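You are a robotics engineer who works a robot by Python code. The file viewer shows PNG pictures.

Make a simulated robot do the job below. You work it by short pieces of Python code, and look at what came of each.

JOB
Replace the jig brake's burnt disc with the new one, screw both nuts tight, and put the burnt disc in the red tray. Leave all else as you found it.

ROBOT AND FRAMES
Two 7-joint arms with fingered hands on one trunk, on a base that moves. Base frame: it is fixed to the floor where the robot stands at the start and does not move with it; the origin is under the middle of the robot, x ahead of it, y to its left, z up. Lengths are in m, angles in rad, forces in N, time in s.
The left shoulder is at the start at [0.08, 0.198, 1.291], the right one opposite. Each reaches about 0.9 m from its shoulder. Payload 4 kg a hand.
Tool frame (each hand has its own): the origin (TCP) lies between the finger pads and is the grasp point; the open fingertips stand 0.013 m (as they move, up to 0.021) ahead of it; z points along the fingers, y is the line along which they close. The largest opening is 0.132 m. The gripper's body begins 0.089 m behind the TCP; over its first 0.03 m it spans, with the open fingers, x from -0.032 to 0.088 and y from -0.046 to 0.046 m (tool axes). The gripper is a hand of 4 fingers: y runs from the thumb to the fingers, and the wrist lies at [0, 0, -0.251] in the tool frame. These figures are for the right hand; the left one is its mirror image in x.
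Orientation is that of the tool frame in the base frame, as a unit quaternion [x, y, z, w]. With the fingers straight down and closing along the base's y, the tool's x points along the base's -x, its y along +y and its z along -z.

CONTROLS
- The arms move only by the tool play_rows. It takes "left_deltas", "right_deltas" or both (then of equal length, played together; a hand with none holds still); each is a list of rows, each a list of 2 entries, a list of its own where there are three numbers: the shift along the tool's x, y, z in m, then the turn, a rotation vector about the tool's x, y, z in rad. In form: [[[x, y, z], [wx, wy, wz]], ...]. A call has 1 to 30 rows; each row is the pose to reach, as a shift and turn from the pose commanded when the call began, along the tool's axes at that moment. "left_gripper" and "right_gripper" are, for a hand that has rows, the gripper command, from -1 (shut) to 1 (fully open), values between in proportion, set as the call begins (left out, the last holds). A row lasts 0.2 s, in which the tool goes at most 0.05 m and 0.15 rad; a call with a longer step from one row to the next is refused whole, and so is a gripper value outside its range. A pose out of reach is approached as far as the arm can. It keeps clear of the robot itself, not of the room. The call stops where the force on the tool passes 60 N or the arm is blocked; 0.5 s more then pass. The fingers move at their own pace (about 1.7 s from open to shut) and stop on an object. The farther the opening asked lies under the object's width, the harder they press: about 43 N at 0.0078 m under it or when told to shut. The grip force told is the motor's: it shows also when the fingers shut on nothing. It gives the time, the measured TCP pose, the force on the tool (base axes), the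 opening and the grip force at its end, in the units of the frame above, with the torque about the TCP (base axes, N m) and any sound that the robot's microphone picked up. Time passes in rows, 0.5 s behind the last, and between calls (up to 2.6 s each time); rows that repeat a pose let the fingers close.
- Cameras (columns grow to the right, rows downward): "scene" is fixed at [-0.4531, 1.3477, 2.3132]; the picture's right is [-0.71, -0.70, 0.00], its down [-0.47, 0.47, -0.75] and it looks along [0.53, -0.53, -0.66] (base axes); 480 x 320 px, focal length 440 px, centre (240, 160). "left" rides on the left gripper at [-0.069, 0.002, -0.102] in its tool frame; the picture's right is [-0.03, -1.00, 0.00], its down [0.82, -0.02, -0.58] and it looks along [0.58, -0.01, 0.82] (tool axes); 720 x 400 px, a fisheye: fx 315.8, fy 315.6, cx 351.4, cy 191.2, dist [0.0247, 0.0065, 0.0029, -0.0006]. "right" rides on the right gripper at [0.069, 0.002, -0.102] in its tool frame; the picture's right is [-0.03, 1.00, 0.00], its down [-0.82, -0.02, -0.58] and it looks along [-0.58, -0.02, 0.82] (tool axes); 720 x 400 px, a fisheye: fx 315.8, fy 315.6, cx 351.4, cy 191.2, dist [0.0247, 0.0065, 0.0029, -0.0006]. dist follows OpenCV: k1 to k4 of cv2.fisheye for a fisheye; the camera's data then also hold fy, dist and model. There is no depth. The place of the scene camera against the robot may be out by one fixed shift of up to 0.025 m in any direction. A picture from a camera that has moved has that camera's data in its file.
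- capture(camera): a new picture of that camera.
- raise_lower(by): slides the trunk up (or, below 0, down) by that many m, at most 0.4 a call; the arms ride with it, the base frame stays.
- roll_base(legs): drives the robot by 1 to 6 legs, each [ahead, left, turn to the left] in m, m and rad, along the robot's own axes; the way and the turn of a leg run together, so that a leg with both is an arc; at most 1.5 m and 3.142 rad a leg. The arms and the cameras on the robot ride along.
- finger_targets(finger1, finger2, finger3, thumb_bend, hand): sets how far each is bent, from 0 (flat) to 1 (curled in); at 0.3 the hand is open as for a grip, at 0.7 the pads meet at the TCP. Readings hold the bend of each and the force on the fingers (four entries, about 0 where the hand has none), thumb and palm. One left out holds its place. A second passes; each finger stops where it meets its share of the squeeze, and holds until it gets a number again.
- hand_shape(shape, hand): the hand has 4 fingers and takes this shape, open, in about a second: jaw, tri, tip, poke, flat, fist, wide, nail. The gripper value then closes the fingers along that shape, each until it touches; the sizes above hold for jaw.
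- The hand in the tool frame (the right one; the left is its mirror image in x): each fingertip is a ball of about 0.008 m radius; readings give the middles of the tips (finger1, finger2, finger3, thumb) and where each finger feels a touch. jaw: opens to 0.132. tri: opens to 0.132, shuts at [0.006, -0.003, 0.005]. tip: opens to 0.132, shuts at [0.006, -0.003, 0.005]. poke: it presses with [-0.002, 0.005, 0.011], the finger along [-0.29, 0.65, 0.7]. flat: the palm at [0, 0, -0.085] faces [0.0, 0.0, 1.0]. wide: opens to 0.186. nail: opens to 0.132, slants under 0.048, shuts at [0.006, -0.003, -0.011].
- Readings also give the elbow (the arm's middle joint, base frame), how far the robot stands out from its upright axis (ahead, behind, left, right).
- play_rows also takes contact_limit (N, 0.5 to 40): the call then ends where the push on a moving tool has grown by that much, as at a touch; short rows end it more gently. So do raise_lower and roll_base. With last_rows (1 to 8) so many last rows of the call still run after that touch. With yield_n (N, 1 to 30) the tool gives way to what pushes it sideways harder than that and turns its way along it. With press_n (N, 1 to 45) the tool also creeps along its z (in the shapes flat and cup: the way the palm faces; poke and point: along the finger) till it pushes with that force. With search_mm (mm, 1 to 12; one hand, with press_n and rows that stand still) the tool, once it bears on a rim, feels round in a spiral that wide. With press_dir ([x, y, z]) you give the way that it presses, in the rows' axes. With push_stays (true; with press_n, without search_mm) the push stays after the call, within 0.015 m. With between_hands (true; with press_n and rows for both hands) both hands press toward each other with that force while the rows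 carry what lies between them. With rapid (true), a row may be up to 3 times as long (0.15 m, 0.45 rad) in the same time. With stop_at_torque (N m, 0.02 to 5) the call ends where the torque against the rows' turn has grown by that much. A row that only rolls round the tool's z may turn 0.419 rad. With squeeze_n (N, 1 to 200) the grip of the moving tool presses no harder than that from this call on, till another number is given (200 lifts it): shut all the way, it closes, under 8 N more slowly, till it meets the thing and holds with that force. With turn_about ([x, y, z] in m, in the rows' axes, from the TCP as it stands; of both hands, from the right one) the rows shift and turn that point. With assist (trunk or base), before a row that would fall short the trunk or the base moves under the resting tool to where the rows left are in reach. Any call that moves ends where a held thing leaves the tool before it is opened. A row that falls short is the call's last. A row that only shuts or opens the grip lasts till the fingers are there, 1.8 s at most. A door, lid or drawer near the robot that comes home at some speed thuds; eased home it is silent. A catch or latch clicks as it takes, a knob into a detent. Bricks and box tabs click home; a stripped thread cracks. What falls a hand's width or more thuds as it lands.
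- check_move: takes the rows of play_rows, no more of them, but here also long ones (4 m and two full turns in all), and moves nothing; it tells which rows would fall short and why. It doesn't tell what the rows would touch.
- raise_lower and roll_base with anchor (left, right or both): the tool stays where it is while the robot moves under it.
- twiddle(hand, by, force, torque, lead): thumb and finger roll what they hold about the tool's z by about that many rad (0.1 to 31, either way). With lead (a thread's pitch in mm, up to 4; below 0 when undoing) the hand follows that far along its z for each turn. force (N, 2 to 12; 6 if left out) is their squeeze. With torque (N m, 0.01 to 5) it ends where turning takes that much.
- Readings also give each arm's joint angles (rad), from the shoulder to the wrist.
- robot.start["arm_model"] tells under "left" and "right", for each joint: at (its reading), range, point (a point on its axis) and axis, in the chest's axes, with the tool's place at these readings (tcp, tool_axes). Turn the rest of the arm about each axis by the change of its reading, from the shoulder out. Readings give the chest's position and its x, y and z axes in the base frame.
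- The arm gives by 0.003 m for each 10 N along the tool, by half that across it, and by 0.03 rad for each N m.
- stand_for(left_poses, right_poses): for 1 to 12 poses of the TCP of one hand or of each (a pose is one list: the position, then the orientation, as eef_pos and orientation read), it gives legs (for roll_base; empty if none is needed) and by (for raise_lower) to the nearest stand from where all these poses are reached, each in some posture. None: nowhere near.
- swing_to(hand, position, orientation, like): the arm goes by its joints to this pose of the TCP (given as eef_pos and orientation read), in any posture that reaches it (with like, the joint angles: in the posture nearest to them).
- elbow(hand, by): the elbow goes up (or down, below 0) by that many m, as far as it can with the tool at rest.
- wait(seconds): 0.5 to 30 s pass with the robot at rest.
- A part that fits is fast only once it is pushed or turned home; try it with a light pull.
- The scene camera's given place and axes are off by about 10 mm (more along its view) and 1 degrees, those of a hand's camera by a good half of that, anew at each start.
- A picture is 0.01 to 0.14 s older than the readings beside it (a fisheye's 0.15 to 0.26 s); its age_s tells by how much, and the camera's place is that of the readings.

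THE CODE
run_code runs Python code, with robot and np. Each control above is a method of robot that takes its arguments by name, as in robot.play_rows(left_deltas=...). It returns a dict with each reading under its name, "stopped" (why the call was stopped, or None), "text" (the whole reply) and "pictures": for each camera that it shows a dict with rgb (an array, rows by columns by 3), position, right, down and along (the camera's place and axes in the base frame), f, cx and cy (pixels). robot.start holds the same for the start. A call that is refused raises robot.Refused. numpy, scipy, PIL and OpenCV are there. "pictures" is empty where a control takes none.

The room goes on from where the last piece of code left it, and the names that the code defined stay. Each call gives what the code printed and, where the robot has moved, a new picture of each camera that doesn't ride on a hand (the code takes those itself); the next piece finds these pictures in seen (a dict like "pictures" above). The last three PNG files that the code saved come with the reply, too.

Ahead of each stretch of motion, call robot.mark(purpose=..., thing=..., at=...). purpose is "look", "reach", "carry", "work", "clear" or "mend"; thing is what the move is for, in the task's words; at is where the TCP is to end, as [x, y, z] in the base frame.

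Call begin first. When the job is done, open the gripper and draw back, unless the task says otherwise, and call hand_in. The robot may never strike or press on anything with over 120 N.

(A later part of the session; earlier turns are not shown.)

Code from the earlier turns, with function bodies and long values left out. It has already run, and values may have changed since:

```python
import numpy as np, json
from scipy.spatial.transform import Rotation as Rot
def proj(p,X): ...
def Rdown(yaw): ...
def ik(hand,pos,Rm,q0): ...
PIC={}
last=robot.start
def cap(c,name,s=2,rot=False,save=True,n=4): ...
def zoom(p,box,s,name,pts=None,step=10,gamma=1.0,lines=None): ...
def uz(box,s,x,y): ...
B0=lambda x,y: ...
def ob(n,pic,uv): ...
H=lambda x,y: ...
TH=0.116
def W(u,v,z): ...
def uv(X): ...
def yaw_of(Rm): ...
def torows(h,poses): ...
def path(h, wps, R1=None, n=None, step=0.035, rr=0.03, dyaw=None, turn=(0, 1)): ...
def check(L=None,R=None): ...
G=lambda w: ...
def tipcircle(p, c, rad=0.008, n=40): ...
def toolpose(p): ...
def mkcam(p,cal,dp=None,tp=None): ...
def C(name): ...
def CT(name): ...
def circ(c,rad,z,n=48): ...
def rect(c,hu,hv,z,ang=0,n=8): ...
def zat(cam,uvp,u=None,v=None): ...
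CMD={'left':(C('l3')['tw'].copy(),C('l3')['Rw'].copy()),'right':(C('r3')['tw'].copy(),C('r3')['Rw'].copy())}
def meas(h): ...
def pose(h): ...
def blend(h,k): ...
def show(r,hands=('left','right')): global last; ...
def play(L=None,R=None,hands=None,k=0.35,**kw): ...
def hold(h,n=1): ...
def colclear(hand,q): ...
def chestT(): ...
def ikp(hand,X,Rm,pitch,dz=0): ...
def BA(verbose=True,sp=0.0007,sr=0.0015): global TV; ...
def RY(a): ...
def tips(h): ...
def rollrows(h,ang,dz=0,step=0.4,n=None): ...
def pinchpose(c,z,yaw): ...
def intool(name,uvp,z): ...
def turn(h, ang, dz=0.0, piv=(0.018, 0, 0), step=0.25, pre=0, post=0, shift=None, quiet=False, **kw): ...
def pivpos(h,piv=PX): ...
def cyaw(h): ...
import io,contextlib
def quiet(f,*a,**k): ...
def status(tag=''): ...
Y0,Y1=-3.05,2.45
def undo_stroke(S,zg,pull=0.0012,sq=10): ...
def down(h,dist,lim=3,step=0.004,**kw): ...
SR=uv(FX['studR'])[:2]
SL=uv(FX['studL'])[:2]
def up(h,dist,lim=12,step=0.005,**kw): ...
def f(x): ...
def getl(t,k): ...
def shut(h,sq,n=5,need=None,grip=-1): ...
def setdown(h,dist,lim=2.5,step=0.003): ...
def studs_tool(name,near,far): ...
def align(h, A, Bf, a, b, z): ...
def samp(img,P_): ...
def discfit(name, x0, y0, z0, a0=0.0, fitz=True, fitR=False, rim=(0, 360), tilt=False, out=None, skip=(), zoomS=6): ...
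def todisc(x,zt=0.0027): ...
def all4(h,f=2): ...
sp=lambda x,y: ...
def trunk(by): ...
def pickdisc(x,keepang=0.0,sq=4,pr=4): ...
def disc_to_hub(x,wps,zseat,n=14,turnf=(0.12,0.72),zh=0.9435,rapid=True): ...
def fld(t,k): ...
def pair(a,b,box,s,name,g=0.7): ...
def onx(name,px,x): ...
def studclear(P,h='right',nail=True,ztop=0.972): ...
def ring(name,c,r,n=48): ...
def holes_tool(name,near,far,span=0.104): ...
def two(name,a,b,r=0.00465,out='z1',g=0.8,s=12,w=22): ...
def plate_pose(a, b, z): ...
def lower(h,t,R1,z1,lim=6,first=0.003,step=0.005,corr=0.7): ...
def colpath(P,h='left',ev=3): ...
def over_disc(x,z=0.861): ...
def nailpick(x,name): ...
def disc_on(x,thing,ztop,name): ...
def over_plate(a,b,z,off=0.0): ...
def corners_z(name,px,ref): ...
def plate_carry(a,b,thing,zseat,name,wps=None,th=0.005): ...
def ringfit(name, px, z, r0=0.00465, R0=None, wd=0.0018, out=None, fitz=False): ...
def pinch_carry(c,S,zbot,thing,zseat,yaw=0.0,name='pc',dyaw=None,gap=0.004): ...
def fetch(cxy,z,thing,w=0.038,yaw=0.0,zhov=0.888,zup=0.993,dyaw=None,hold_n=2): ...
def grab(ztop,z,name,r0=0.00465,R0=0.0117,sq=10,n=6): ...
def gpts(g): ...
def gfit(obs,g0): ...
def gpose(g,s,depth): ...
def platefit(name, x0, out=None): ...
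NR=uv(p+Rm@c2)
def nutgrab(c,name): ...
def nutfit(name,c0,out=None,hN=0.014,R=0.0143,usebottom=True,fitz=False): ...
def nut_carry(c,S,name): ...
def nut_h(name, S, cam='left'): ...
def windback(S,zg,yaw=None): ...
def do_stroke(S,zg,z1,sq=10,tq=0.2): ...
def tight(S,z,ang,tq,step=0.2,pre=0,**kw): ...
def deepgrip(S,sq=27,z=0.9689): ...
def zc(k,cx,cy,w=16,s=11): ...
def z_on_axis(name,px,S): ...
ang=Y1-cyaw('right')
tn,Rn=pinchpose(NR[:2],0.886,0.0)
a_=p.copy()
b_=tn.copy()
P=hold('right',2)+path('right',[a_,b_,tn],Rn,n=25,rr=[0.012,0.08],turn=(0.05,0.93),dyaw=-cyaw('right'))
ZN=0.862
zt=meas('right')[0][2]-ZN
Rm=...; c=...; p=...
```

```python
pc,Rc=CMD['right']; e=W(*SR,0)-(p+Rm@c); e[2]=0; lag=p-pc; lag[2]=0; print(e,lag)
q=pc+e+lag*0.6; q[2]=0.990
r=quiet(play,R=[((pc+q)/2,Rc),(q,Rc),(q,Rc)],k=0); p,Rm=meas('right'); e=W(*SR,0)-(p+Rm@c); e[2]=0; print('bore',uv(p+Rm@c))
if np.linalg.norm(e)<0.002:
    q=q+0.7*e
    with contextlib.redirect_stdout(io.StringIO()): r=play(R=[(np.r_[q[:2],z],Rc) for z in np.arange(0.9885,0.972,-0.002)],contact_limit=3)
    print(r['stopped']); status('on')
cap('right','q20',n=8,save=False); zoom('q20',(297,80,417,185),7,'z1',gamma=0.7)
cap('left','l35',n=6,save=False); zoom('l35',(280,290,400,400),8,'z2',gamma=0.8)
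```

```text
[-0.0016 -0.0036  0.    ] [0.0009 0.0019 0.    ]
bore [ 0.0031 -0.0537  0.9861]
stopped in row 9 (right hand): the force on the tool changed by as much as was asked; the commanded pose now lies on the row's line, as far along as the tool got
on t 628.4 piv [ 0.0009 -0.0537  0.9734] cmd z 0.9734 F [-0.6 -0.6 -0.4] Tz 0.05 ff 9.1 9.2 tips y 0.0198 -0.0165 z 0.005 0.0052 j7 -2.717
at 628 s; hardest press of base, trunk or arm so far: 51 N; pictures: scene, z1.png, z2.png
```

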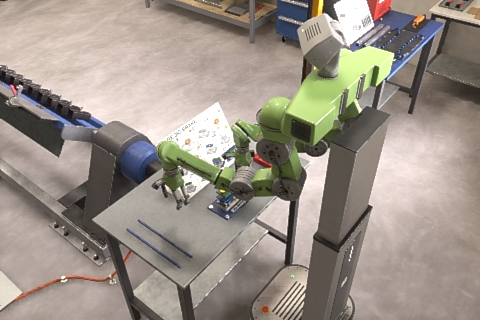

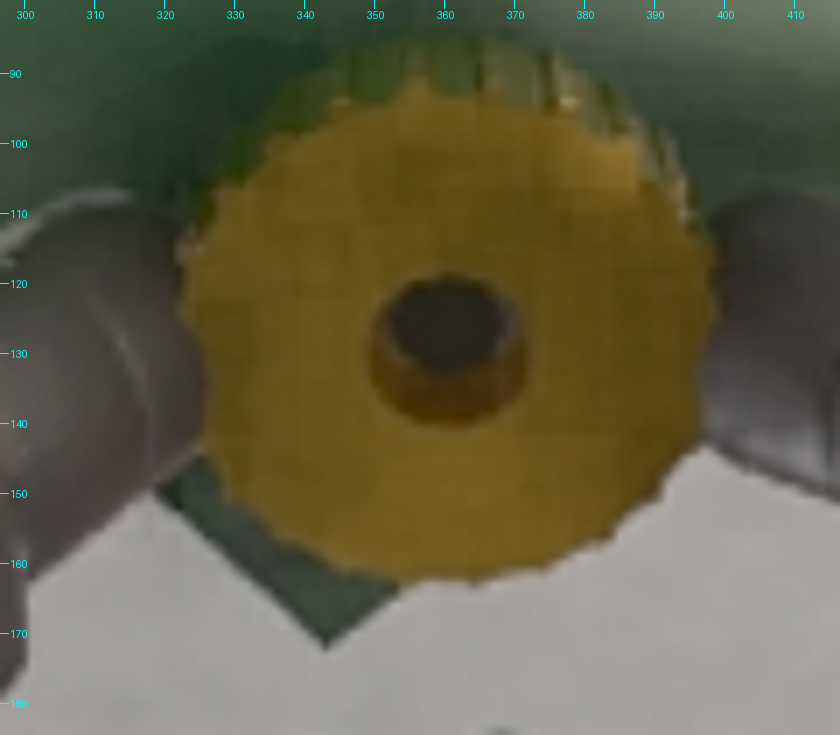

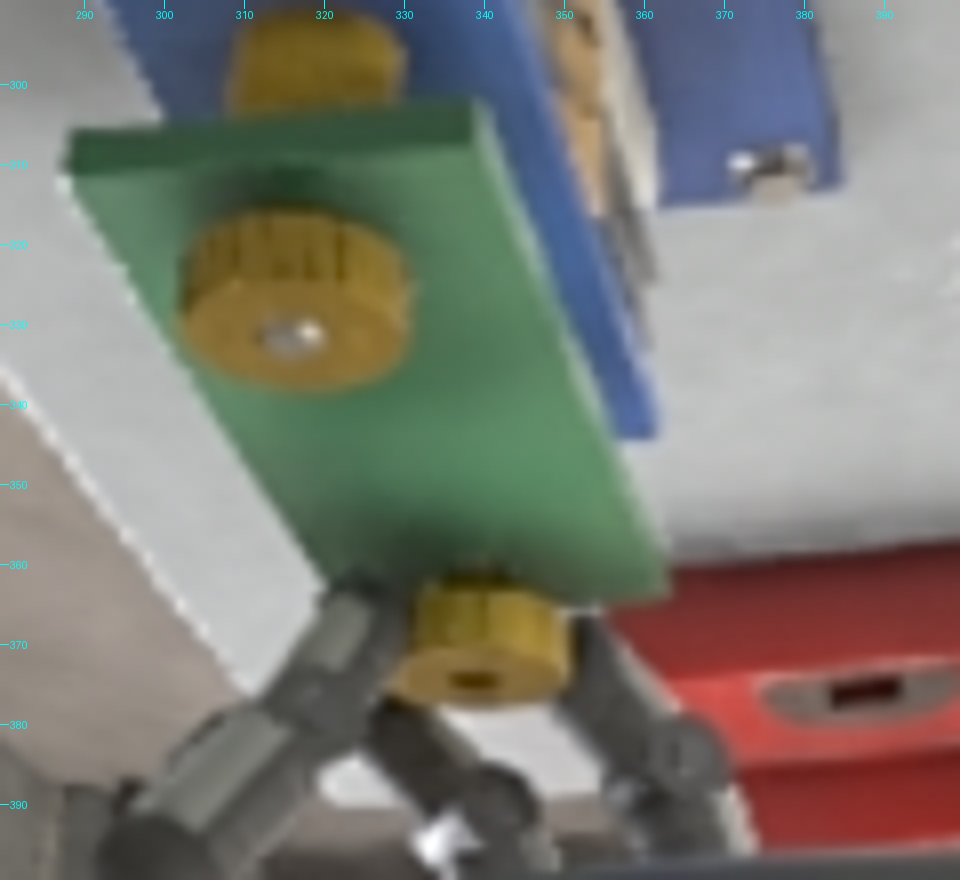

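```python
robot.mark(purpose='work',thing='right nut',at=pinchpose(SR,0.9698,Y0)[0].tolist())
piv=np.array([0.0182,0.0019,0])
pc,Rc=CMD['right']; sh=W(SR[0],SR[1],0.9717)-(pc+Rc@piv); sh[:2]*=0.7; print(sh)
r=quiet(turn,'right',Y0-cyaw('right'),piv=piv,step=0.3,post=2,shift=sh,rapid=True,stop_at_torque=0.22); status('s1')
cap('right','q21',n=8,save=False)
if not r['stopped']:
    r=do_stroke(SR,0.9718,0.9707)
cap('right','q22',n=8,save=False); pair(['q20','q21','q22'],None,(307,85,407,180),5,'z1',g=0.65)
cap('left','l36',n=6,save=False); zoom('l36',(280,290,400,400),8,'z2',gamma=0.8)
```

```text
[ 0.0001  0.0008 -0.0017]
s1 t 633.3 piv [ 0.0017 -0.054   0.9726] cmd z 0.9717 F [ 2.3 -2.   2.2] Tz 0.01 ff 9.5 7.5 tips y 0.0198 -0.016 z 0.005 0.0054 j7 2.334
 back t 638.8 piv [ 0.0017 -0.0539  0.9711] cmd z 0.9717 F [ 0.7 -0.7 -0.2] Tz 0.01 ff 0.0 0.1 tips y 0.0304 -0.0299 z 0.005 0.005 j7 -2.658
None [] yaw -3.05
 stroke t 644.9 piv [ 0.0018 -0.0538  0.9703] cmd z 0.9707 F [ 1.5 -2.1  0.4] Tz 0.04 ff 9.0 7.7 tips y 0.0189 -0.0182 z 0.005 0.0055 j7 2.332
at 645 s; hardest press of base, trunk or arm so far: 51 N; pictures: scene, z1.png, z2.png
```

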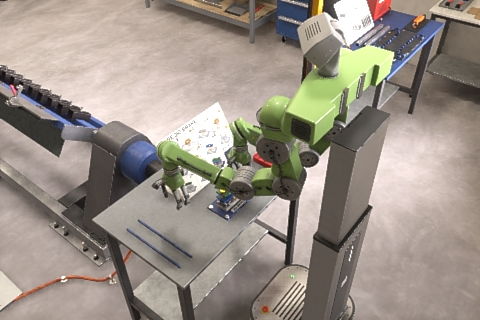

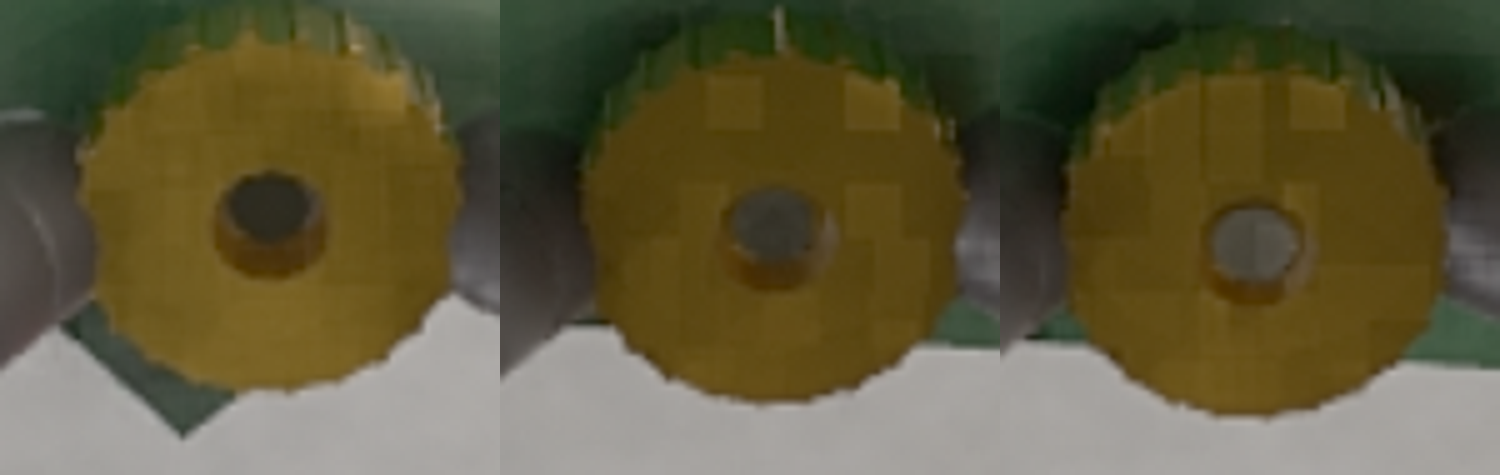

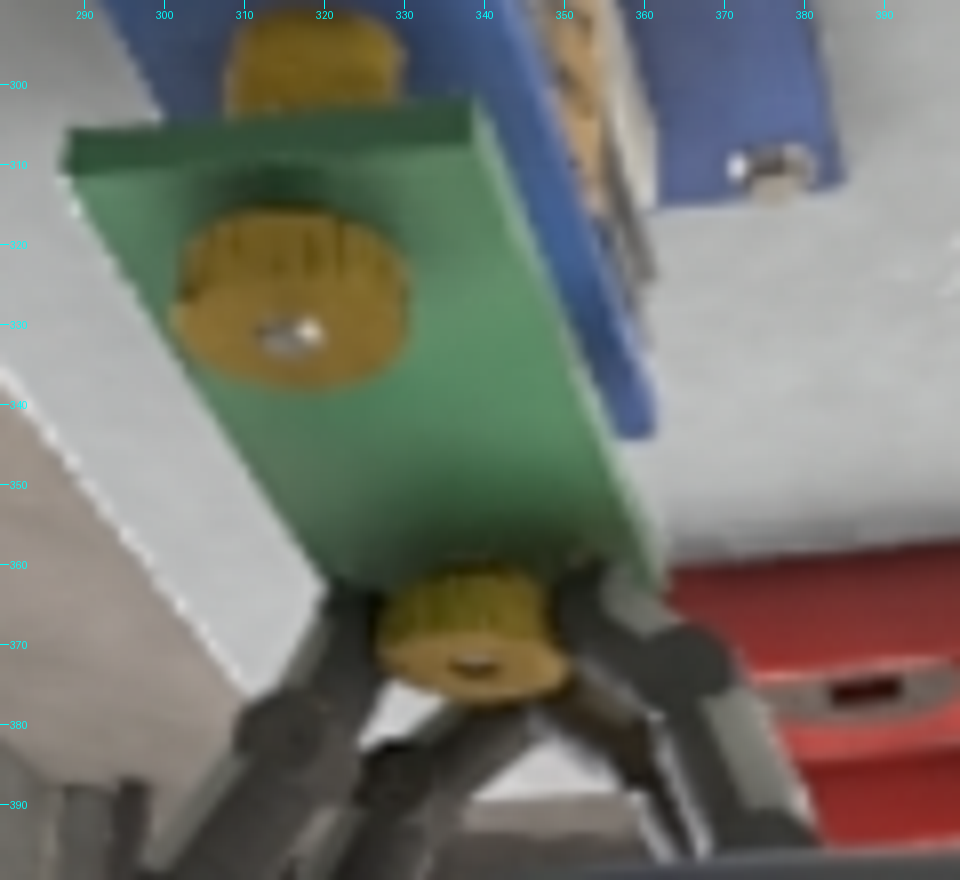

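```python
r=do_stroke(SR,0.9711,0.9702); cap('right','q23',n=8,save=False)
if not r['stopped']:
    r=do_stroke(SR,0.9706,0.9698,sq=18,tq=0.2)
cap('right','q24',n=8,save=False); pair(['q22','q23','q24'],None,(307,85,407,180),5,'z1',g=0.65)
cap('left','l37',n=6,save=False); zoom('l37',(280,290,400,400),8,'z2',gamma=0.8)
```

```text
back t 650.0 piv [ 0.0031 -0.0519  0.9708] cmd z 0.9711 F [ 0.5 -0.6 -0.3] Tz 0.01 ff 0.0 0.0 tips y 0.0299 -0.0299 z 0.0047 0.0048 j7 -2.66
None [] yaw -3.05
 stroke t 656.0 piv [ 0.0025 -0.0528  0.9704] cmd z 0.9702 F [0.1 0.2 0.2] Tz -0.01 ff 7.3 7.5 tips y 0.0188 -0.0183 z 0.0047 0.0052 j7 2.332
 back t 661.0 piv [ 0.0032 -0.0532  0.9703] cmd z 0.9706 F [-0.2 -0.3  0.1] Tz 0.04 ff 0.0 0.1 tips y 0.0294 -0.0294 z 0.0058 0.0053 j7 -2.662
None [] yaw -3.05
 stroke t 667.3 piv [ 0.0032 -0.0538  0.9703] cmd z 0.9698 F [ 2.   0.9 -0.1] Tz 0.01 ff 17.8 15.5 tips y 0.0185 -0.0167 z 0.0052 0.0048 j7 2.328
at 667 s; hardest press of base, trunk or arm so far: 51 N; pictures: scene, z1.png, z2.png
```

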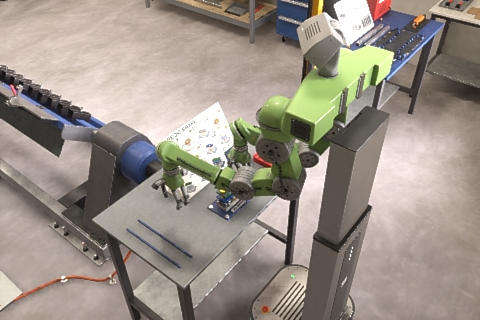

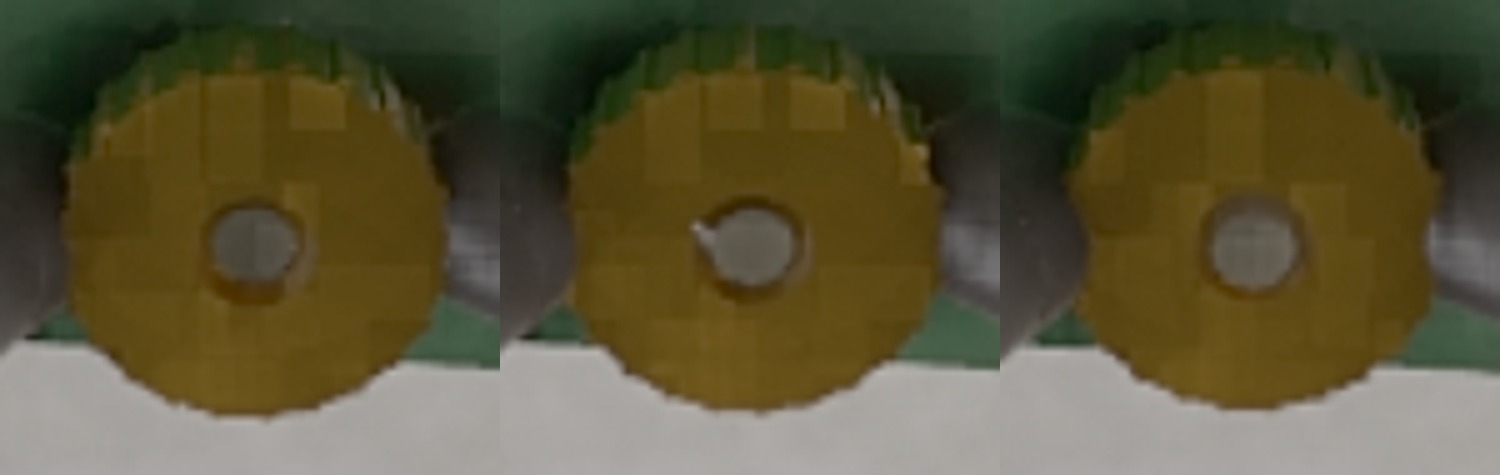

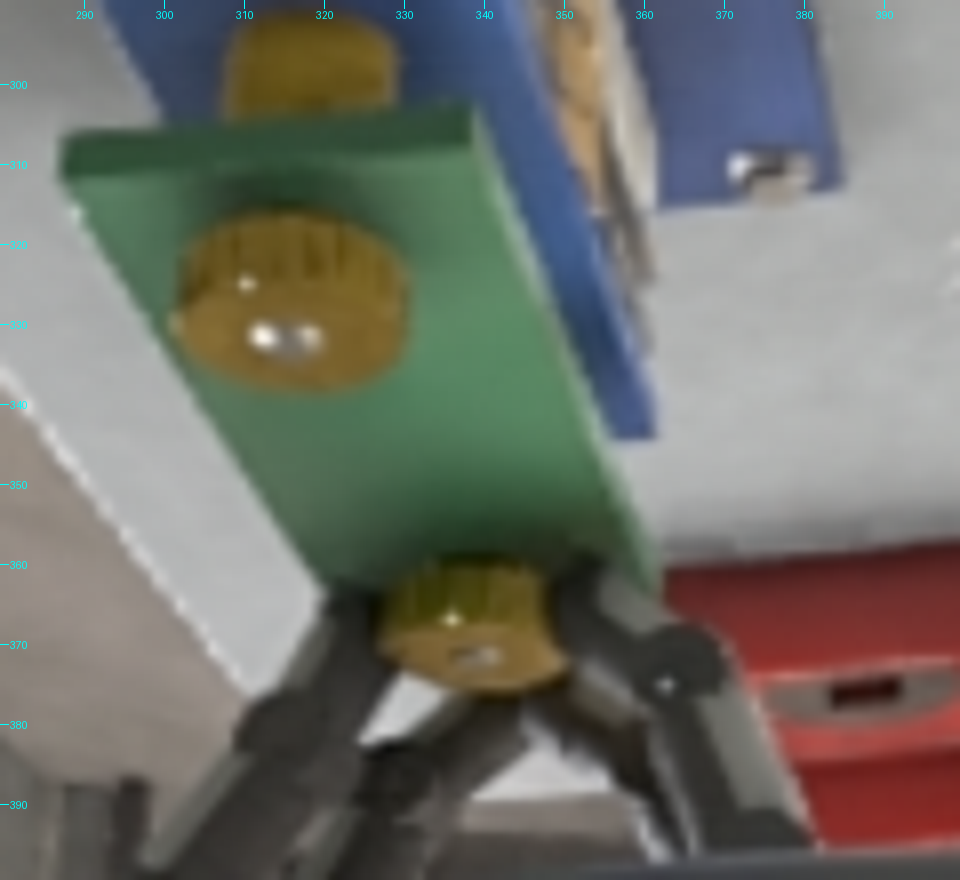

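```python
def centregrip(S,name,sq=25,z=0.9695,ztop=0.9672):
    cap('right',name,n=6,save=False); p,Rm=meas('right'); pc,Rc=CMD['right']
    c=nutfit(name,[0.0175,0,p[2]-ztop],usebottom=False,R=0.014); print('  nut at',uv(p+Rm@c))
    e=Rm@np.r_[c[0]-0.0176,c[1]-0.0003,0]; e[2]=z-p[2]
    t=pc+e*0.85+(p-pc)*0.3
    r=quiet(play,R=[(t,Rc)]*8,right_gripper=-1,squeeze_n=sq,k=0.3)
    for _ in range(2):
        if min(last['right_finger forces'][i] for i in (0,4))>0.7*sq: break
        r=robot.wait(seconds=0.5); quiet(lambda:(show(r,['right']),r)[1])
    status('grip'); cap('right',name+'b',n=6,save=False); p,Rm=meas('right')
    return nutfit(name+'b',[0.0175,0,p[2]-ztop],usebottom=False,R=0.014)
def tight2(c,ang,tq,step=0.12,dz=0.0,**kw):
    with contextlib.redirect_stdout(io.StringIO()) as s:
        r=turn('right',ang,dz=dz,piv=np.r_[c[:2],0],step=step,stop_at_torque=tq,**kw)
    p,Rm=meas('right'); F=np.array(r['right_force']); T=np.array(r['right_ft_torque'])
    print(r['stopped'],[l for l in r['text'].split('\n') if 'heard' in l],'yaw %.2f'%cyaw('right'),'torque about nut %.2f'%(T-np.cross(Rm@np.r_[c[:2],0],F))[2]); status(' tight')
    return r
windback(SR,0.9703); status('back')
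c=centregrip(SR,'q25')
r=tight2(c,-3.3,0.25,dz=-0.0002)
cap('right','q26',n=8,save=False); pair(['q25b','q26'],None,(297,80,417,185),6,'z1',g=0.65)
cap('left','l45',n=6,save=False); zoom('l45',(280,290,400,400),8,'z2',gamma=0.8)
```

```text
back t 672.1 piv [ 0.0021 -0.0532  0.9696] cmd z 0.9702 F [-0.5 -0.3 -0.3] Tz -0.00 ff 0.0 0.1 tips y 0.0307 -0.0296 z 0.0048 0.0051 j7 -2.667
nut q25 [0.0161 0.     0.0025] n 42 res top 0.01 bottom 0.00 rms 0.12
  nut at [ 0.0009 -0.0548  0.9671]
grip t 675.2 piv [ 0.0014 -0.0541  0.9695] cmd z 0.9701 F [-0.1 -0.5  0.3] Tz 0.00 ff 22.2 22.1 tips y 0.0178 -0.0167 z 0.0052 0.0037 j7 -2.662
nut q25b [0.0174 0.0005 0.0025] n 42 res top 0.00 bottom 0.00 rms 0.18
None [] yaw -0.85 torque about nut 0.01
 tight t 681.4 piv [ 0.0034 -0.0541  0.97  ] cmd z 0.9697 F [5.  6.2 1. ] Tz 0.00 ff 23.8 22.2 tips y 0.0185 -0.0175 z 0.0039 0.004 j7 0.421
at 681 s; hardest press of base, trunk or arm so far: 51 N; pictures: scene, z1.png, z2.png
```

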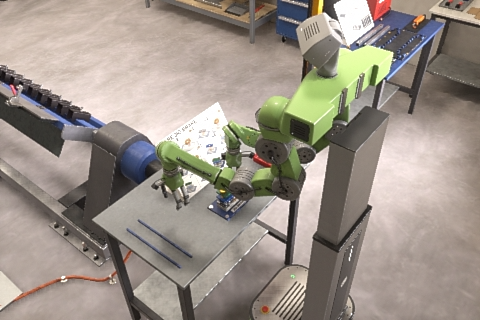

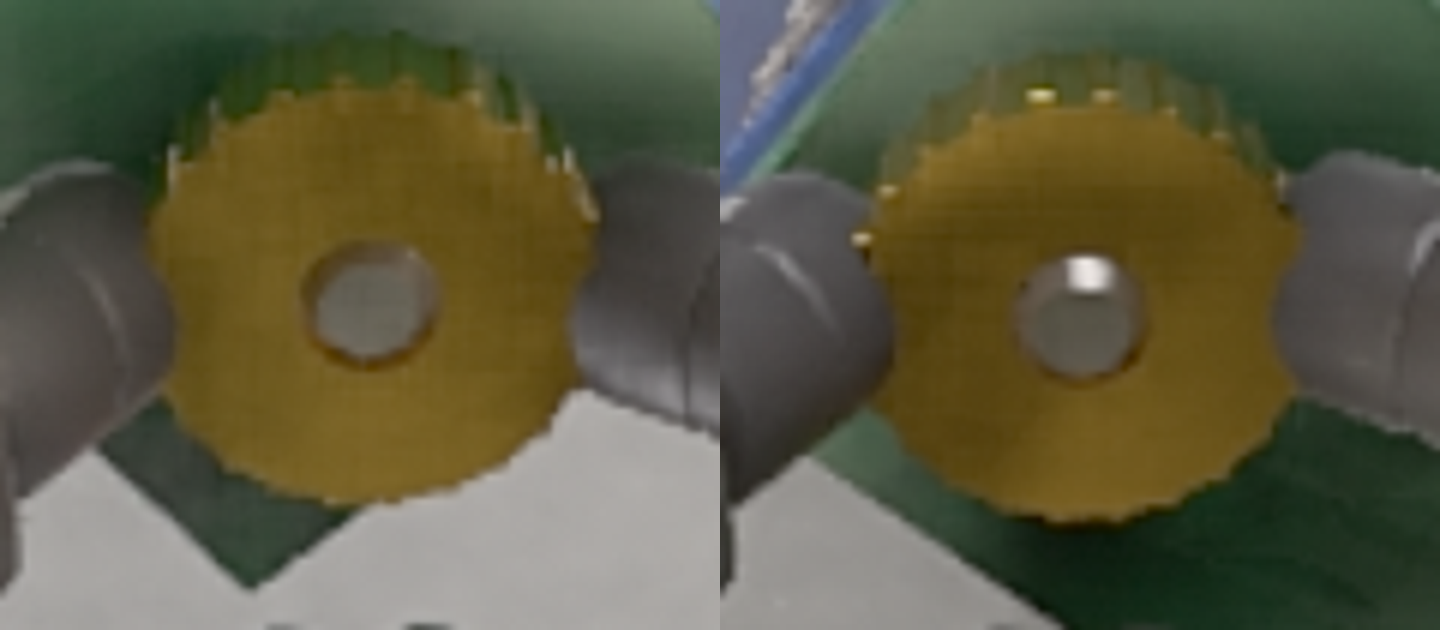

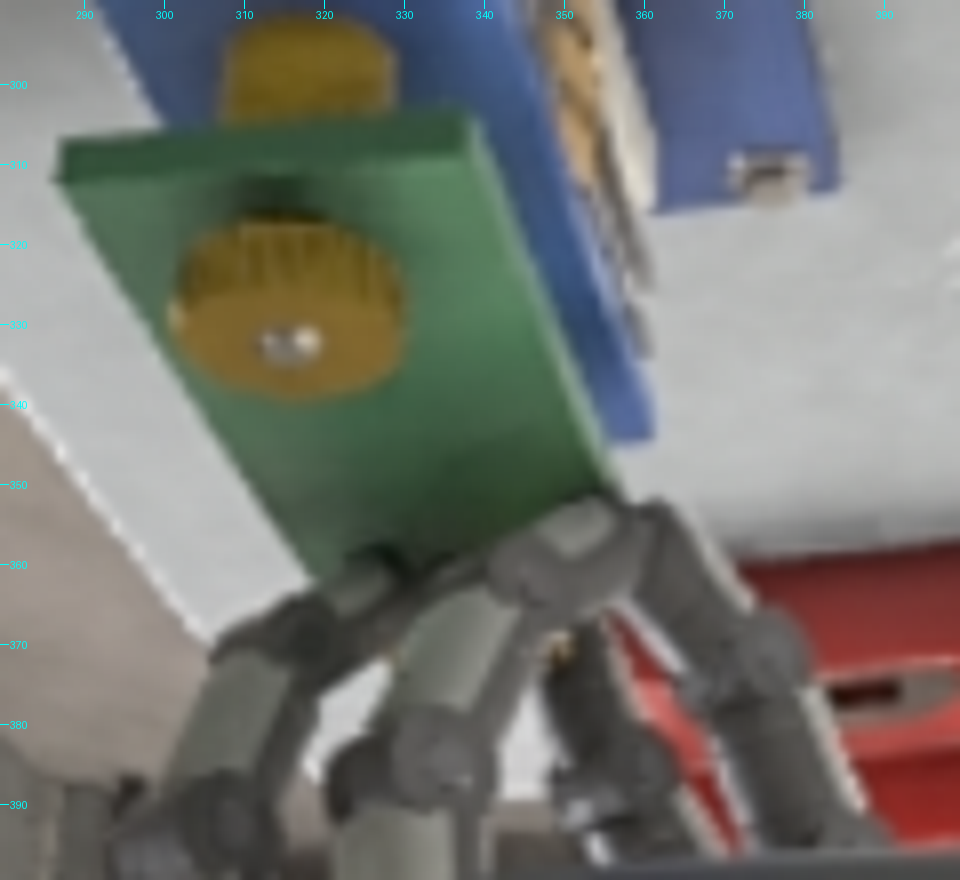

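```python
p,Rm=meas('right'); c=nutfit('q26',[0.017,0,p[2]-0.9668],usebottom=False,R=0.014)
F=np.array(last['right_force']); sh=F*0.00013; sh[2]=0
r=tight2(c,Y0-cyaw('right'),0.25,dz=-0.0008,shift=sh)
cap('right','q27',n=8,save=False); pair(['q26','q27'],None,(297,80,417,185),6,'z1',g=0.65)
cap('left','l46',n=6,save=False); zoom('l46',(280,290,400,400),8,'z2',gamma=0.8)
```

```text
nut q26 [0.0153 0.0007 0.0032] n 42 res top -0.00 bottom 0.00 rms 0.16
None [] yaw -3.05 torque about nut 0.07
 tight t 685.9 piv [ 0.0022 -0.0526  0.9678] cmd z 0.9690 F [-1.5 -7.3 -0.4] Tz 0.06 ff 23.4 24.3 tips y 0.0185 -0.0175 z 0.0039 0.004 j7 2.33
at 686 s; hardest press of base, trunk or arm so far: 51 N; pictures: scene, z1.png, z2.png
```

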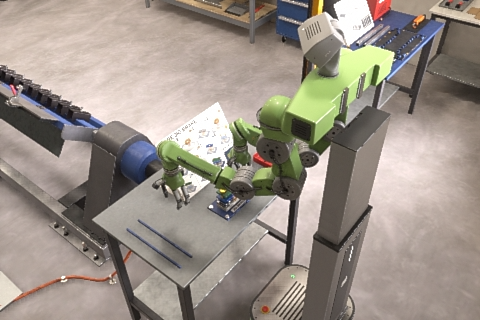

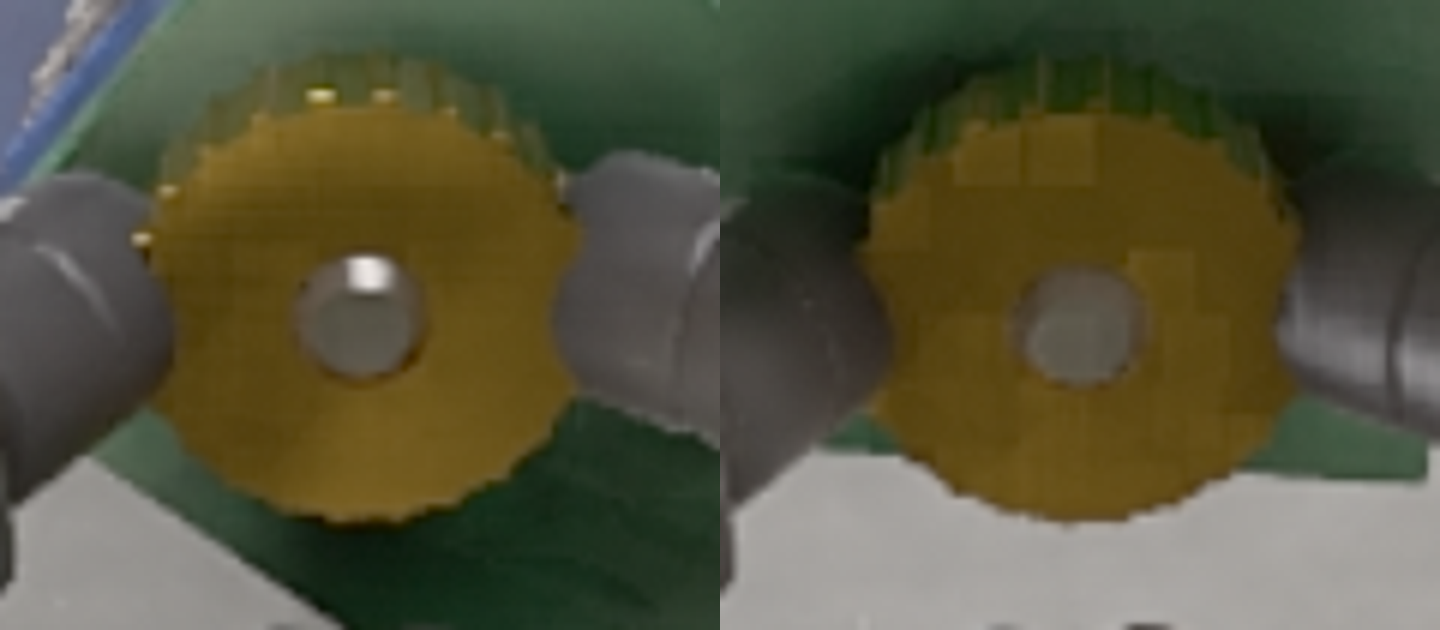

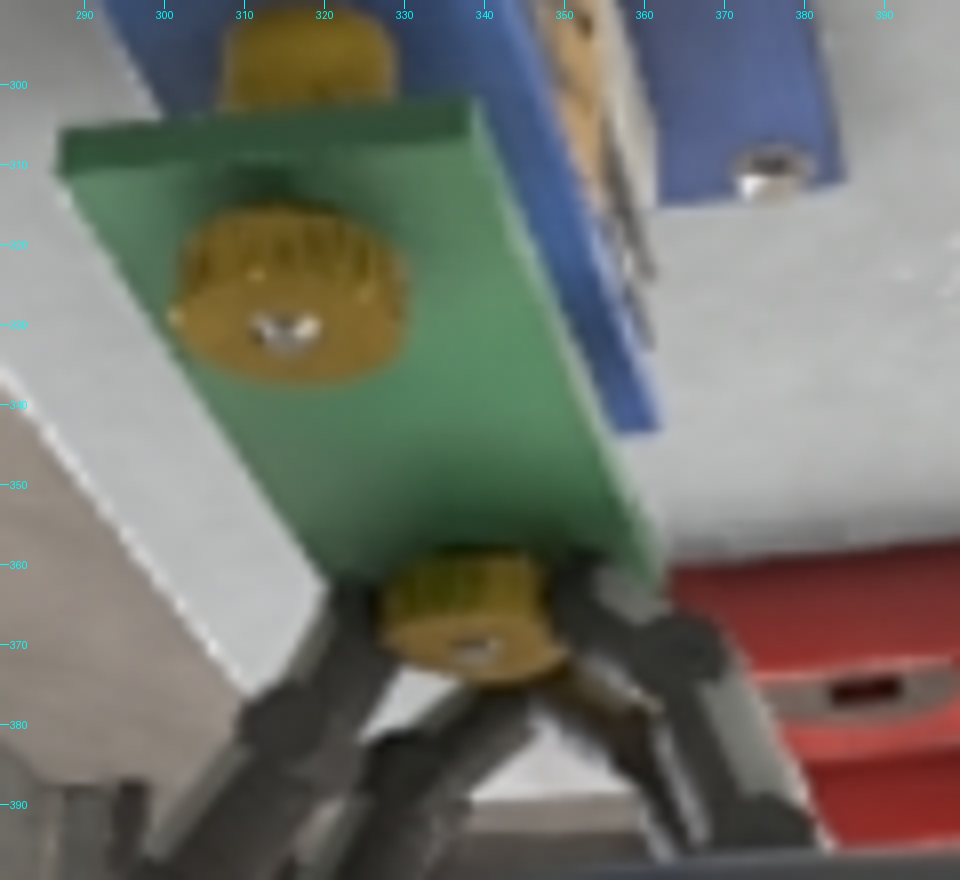

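```python
windback(SR,0.9702,yaw=0.3); status('back')
c=centregrip(SR,'q28',z=0.969,ztop=0.9665)
r=tight2(c,-1.5,0.25,dz=-0.0003)
cap('right','q29',n=8,save=False); pair(['q28b','q29'],None,(297,80,417,185),6,'z1',g=0.65)
cap('left','l47',n=6,save=False); zoom('l47',(280,290,400,400),8,'z2',gamma=0.8)
```

```text
back t 691.2 piv [ 0.0028 -0.0538  0.9703] cmd z 0.9702 F [ 0.1  0.6 -0.6] Tz 0.04 ff 0.1 0.0 tips y 0.0298 -0.0299 z 0.0045 0.0048 j7 -0.609
nut q28 [ 0.0164 -0.      0.0037] n 42 res top 0.00 bottom 0.00 rms 0.10
  nut at [ 0.0023 -0.0523  0.9665]
grip t 693.8 piv [ 0.0036 -0.0525  0.9684] cmd z 0.9690 F [-0.7 -0.4 -0.2] Tz -0.05 ff 22.5 22.2 tips y 0.0187 -0.0181 z 0.0042 0.0038 j7 -0.599
nut q28b [ 0.0166 -0.      0.0018] n 42 res top 0.01 bottom 0.00 rms 0.11
stopped in row 14 (right hand): the torque grew by the amount asked; the commanded pose is now the measured one [] yaw -1.01 torque about nut 0.06
 tight t 699.2 piv [ 0.0025 -0.0529  0.9683] cmd z 0.9683 F [ 2.9 -2.6  0.7] Tz 0.05 ff 21.6 25.3 tips y 0.0164 -0.0181 z 0.0042 0.004 j7 0.574
at 699 s; hardest press of base, trunk or arm so far: 51 N; pictures: scene, z1.png, z2.png
```

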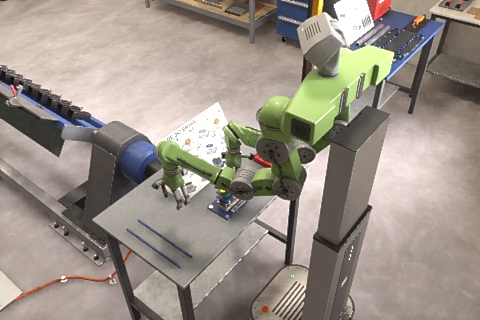

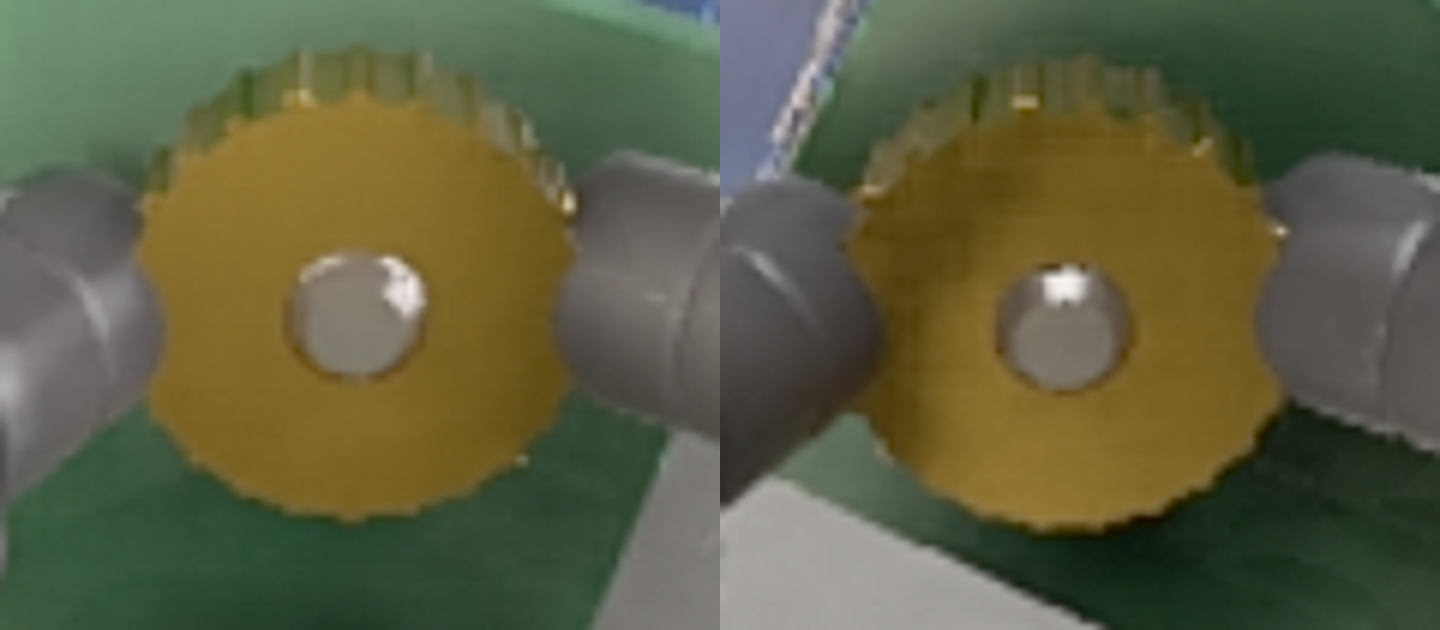

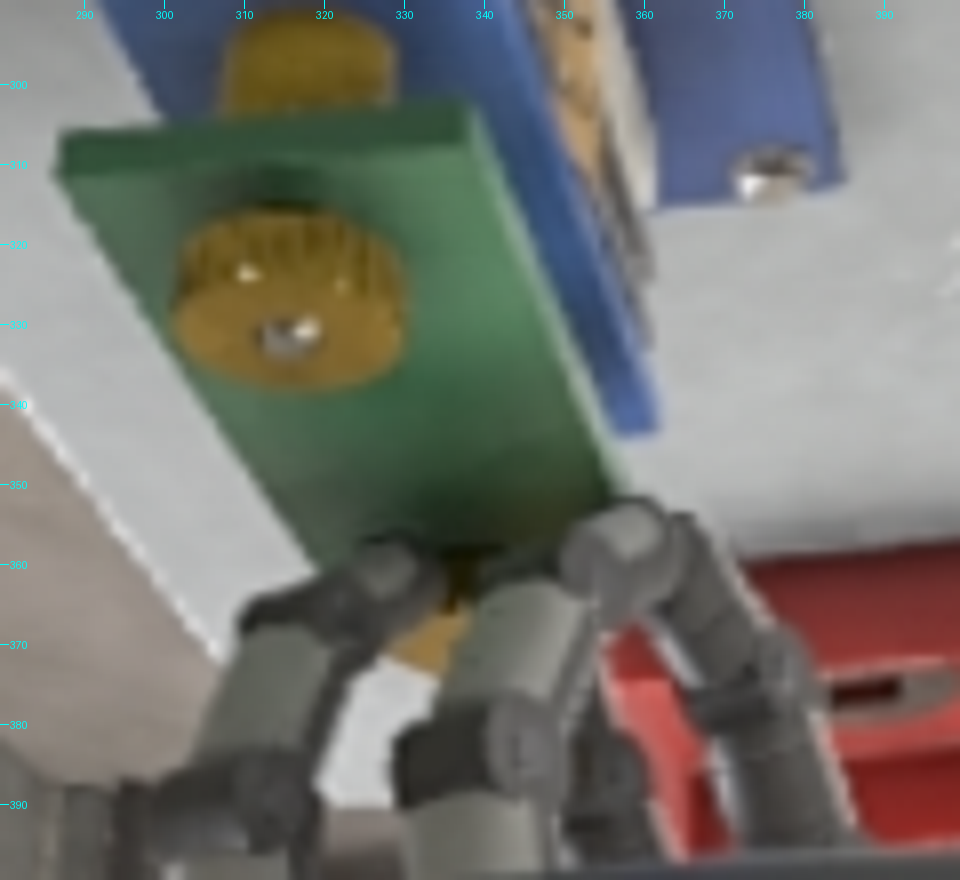

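```python
def tq_now(c):
    p,Rm=meas('right'); F=np.array(last.get('right_mean force',last['right_force'])); T=np.array(last['right_ft_torque']); return (T-np.cross(Rm@np.r_[c[:2],0],F))[2]
p,Rm=meas('right'); c=nutfit('q29',[0.016,0,p[2]-0.9663],usebottom=False,R=0.014)
r=tight2(c,-0.3,0.45,step=0.1,dz=-0.0003)
cap('right','q30',n=8,save=False); pair(['q29','q30'],None,(297,80,417,185),6,'z1',g=0.65)
```

```text
nut q29 [ 0.0153 -0.0002  0.002 ] n 42 res top -0.01 bottom 0.00 rms 0.14
None [] yaw -1.31 torque about nut 0.26
 tight t 700.3 piv [ 0.0031 -0.053   0.969 ] cmd z 0.9680 F [ 1.2 -3.   0.8] Tz 0.25 ff 22.8 25.8 tips y 0.0164 -0.0183 z 0.0042 0.0039 j7 0.826
at 700 s; hardest press of base, trunk or arm so far: 51 N; pictures: scene, z1.png
```

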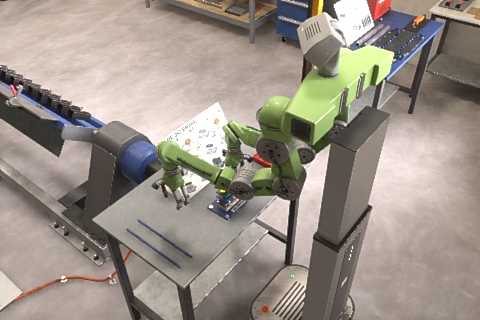

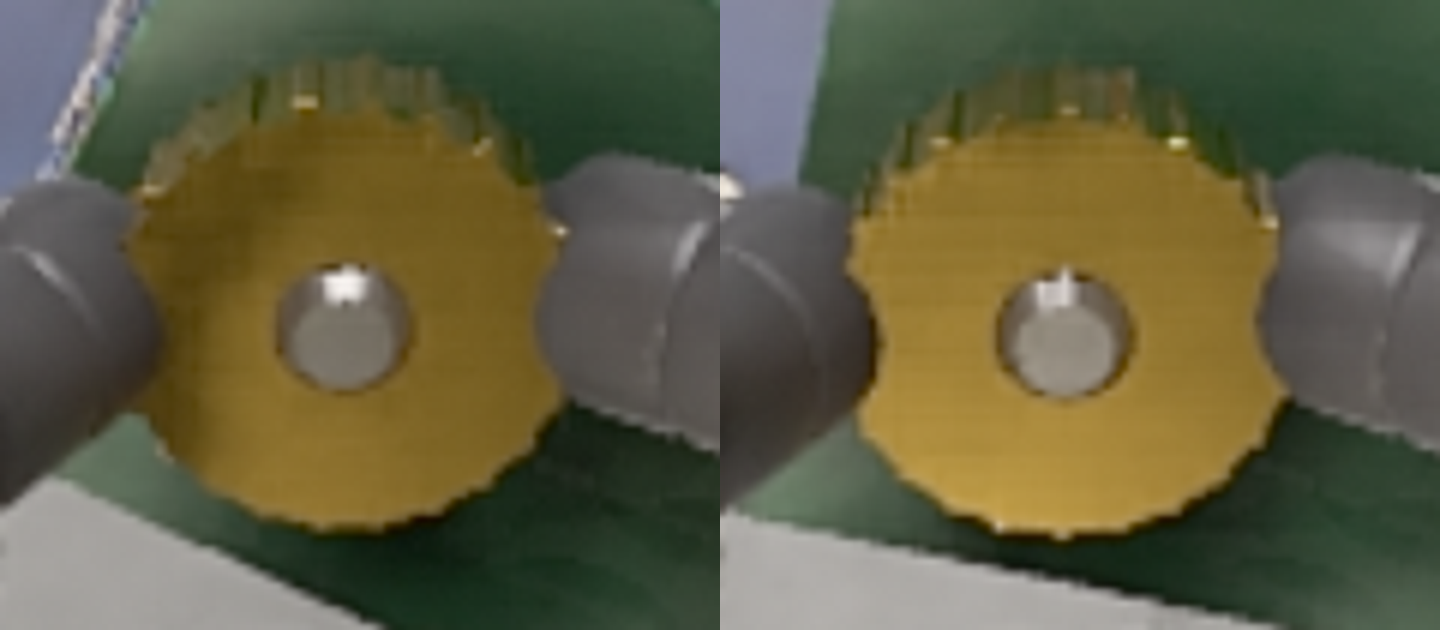

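```python
r=tight2(c,-0.4,0.3,step=0.1,dz=-0.0004)
cap('right','q31',n=8,save=False); pair(['q30','q31'],None,(297,80,417,185),6,'z1',g=0.65)
```

```text
None [] yaw -1.71 torque about nut 0.31
 tight t 701.8 piv [ 0.0014 -0.0526  0.9685] cmd z 0.9677 F [ 2.3 -4.1  0.6] Tz 0.30 ff 23.1 27.1 tips y 0.0164 -0.0197 z 0.0042 0.0042 j7 1.18
at 702 s; hardest press of base, trunk or arm so far: 51 N; pictures: scene, z1.png
```

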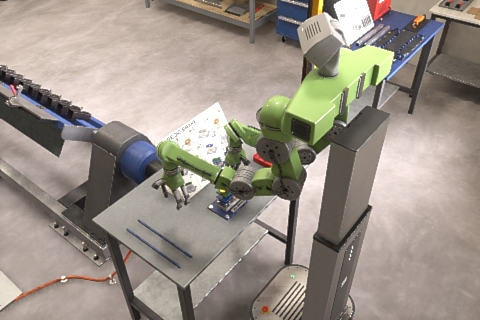

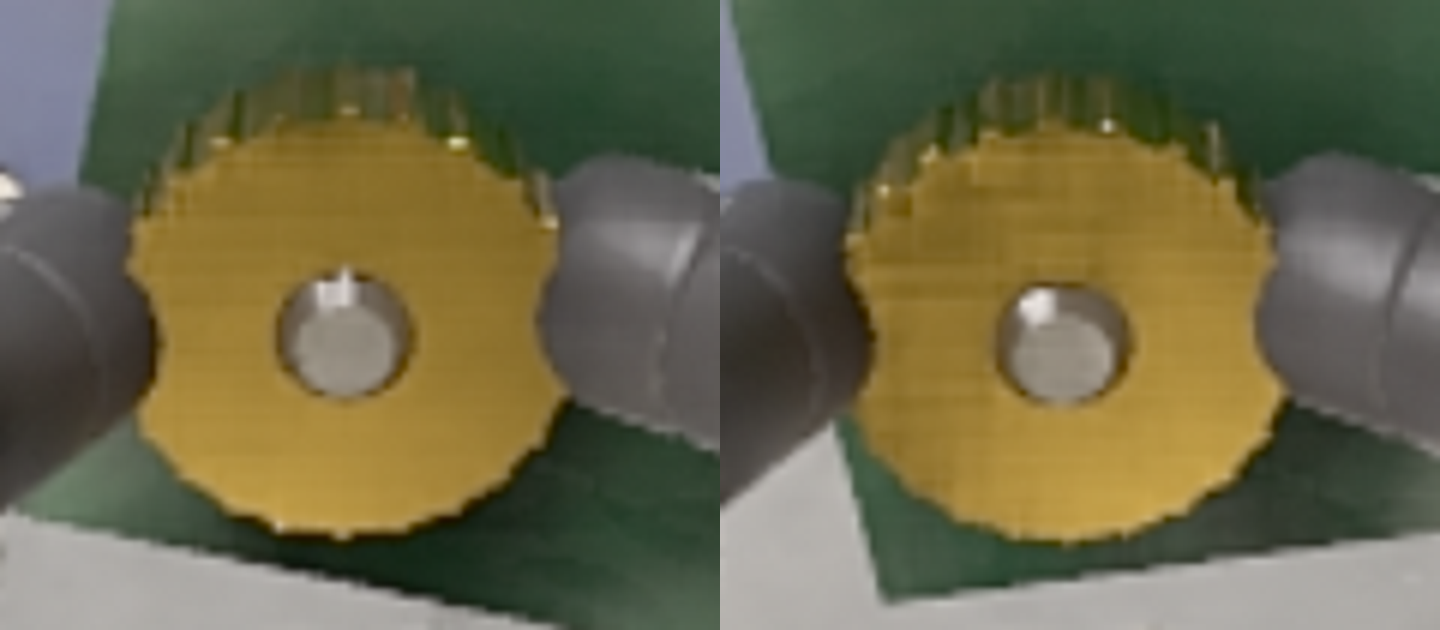

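```python
def knurl(name,ztop=0.9664,Ns=(24,),plot=None):
    cam=CT(name); rgb=PIC[name]['rgb']; ch=(rgb[...,0]-rgb[...,2])/(rgb.sum(2)+20); rb=rgb[...,0]-rgb[...,2]; p,Rm=toolpose(PIC[name])
    with contextlib.redirect_stdout(io.StringIO()): c=nutfit(name,[0.016,0,p[2]-ztop],usebottom=False,R=0.014)
    A=np.radians(np.arange(122,239,0.5)); rr=[]
    for an in A:
        s=np.linspace(0.0125,0.0158,34); v=samp(rb,proj(cam,c+np.outer(s,[np.cos(an),np.sin(an),0]))); v=(v-v[-3:].mean())/(v[:3].mean()-v[-3:].mean()); rr.append(0.0125+np.clip(v,0,1).mean()*0.0033)
    rr=np.array(rr); rr-=np.polyval(np.polyfit(A,rr,3),A)
    yaw=(yaw_of(Rm)-TH-np.pi/2+np.pi)%(2*np.pi)-np.pi; out=[]
    for N in Ns:
        z=(rr*np.hanning(len(A))*np.exp(1j*N*A)).sum()/np.hanning(len(A)).sum()*2; ph=np.angle(z)/N
        out.append((N,round(abs(z)*1000,3),round(ph,3),round((yaw-ph)%(2*np.pi/N),3)))
    print(name,'yaw %.3f'%yaw,'(N, amp mm, tool phase, world phase)',out); return out
for k in ('q14','q13'): knurl(k,Ns=(20,22,23,24,25,26,28))
for k in ('q27','q28','q28b','q29','q30','q31'): knurl(k)
for k in ('q10','q11','q13','q14','q15'): knurl(k)
for k in ('r10','r11','r14','r15','r16','r17'): knurl(k,ztop=0.967)
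```

```text
q14 yaw -1.401 (N, amp mm, tool phase, world phase) [(20, np.float64(0.043), np.float64(-0.059), np.float64(0.229)), (22, np.float64(0.099), np.float64(-0.052), np.float64(0.079)), (23, np.float64(0.11), np.float64(0.088), np.float64(0.15)), (24, np.float64(0.105), np.float64(-0.045), np.float64(0.215)), (25, np.float64(0.085), np.float64(0.083), np.float64(0.024)), (26, np.float64(0.057), np.float64(-0.04), np.float64(0.089)), (28, np.float64(0.008), np.float64(-0.041), np.float64(0.211))]
q13 yaw -1.397 (N, amp mm, tool phase, world phase) [(20, np.float64(0.07), np.float64(-0.047), np.float64(0.22)), (22, np.float64(0.072), np.float64(-0.042), np.float64(0.073)), (23, np.float64(0.061), np.float64(0.096), np.float64(0.146)), (24, np.float64(0.045), np.float64(-0.039), np.float64(0.212)), (25, np.float64(0.028), np.float64(0.09), np.float64(0.02)), (26, np.float64(0.016), np.float64(-0.027), np.float64(0.08)), (28, np.float64(0.011), np.float64(-0.004), np.float64(0.178))]
q27 yaw -3.049 (N, amp mm, tool phase, world phase) [(24, np.float64(0.089), np.float64(0.098), np.float64(0.256))]
q28 yaw 0.302 (N, amp mm, tool phase, world phase) [(24, np.float64(0.086), np.float64(0.065), np.float64(0.237))]
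q28b yaw 0.297 (N, amp mm, tool phase, world phase) [(24, np.float64(0.101), np.float64(0.028), np.float64(0.008))]
q29 yaw -1.015 (N, amp mm, tool phase, world phase) [(24, np.float64(0.056), np.float64(-0.106), np.float64(0.138))]
q30 yaw -1.307 (N, amp mm, tool phase, world phase) [(24, np.float64(0.062), np.float64(0.053), np.float64(0.211))]
q31 yaw -1.707 (N, amp mm, tool phase, world phase) [(24, np.float64(0.054), np.float64(0.003), np.float64(0.123))]
q10 yaw -3.052 (N, amp mm, tool phase, world phase) [(24, np.float64(0.131), np.float64(0.041), np.float64(0.048))]
q11 yaw -0.200 (N, amp mm, tool phase, world phase) [(24, np.float64(0.094), np.float64(0.007), np.float64(0.055))]
q13 yaw -1.397 (N, amp mm, tool phase, world phase) [(24, np.float64(0.045), np.float64(-0.039), np.float64(0.212))]
q14 yaw -1.401 (N, amp mm, tool phase, world phase) [(24, np.float64(0.105), np.float64(-0.045), np.float64(0.215))]
q15 yaw -3.049 (N, amp mm, tool phase, world phase) [(24, np.float64(0.109), np.float64(-0.09), np.float64(0.182))]
r10 yaw 0.824 (N, amp mm, tool phase, world phase) [(24, np.float64(0.104), np.float64(0.037), np.float64(0.001))]
r11 yaw 0.823 (N, amp mm, tool phase, world phase) [(24, np.float64(0.098), np.float64(0.034), np.float64(0.004))]
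r14 yaw -2.855 (N, amp mm, tool phase, world phase) [(24, np.float64(0.108), np.float64(-0.007), np.float64(0.032))]
r15 yaw -2.849 (N, amp mm, tool phase, world phase) [(24, np.float64(0.104), np.float64(-0.048), np.float64(0.078))]
r16 yaw -2.366 (N, amp mm, tool phase, world phase) [(24, np.float64(0.105), np.float64(0.116), np.float64(0.136))]
r17 yaw -1.155 (N, amp mm, tool phase, world phase) [(24, np.float64(0.078), np.float64(-0.043), np.float64(0.197))]
at 702 s; hardest press of base, trunk or arm so far: 51 N; pictures: none, as the robot has not moved
```

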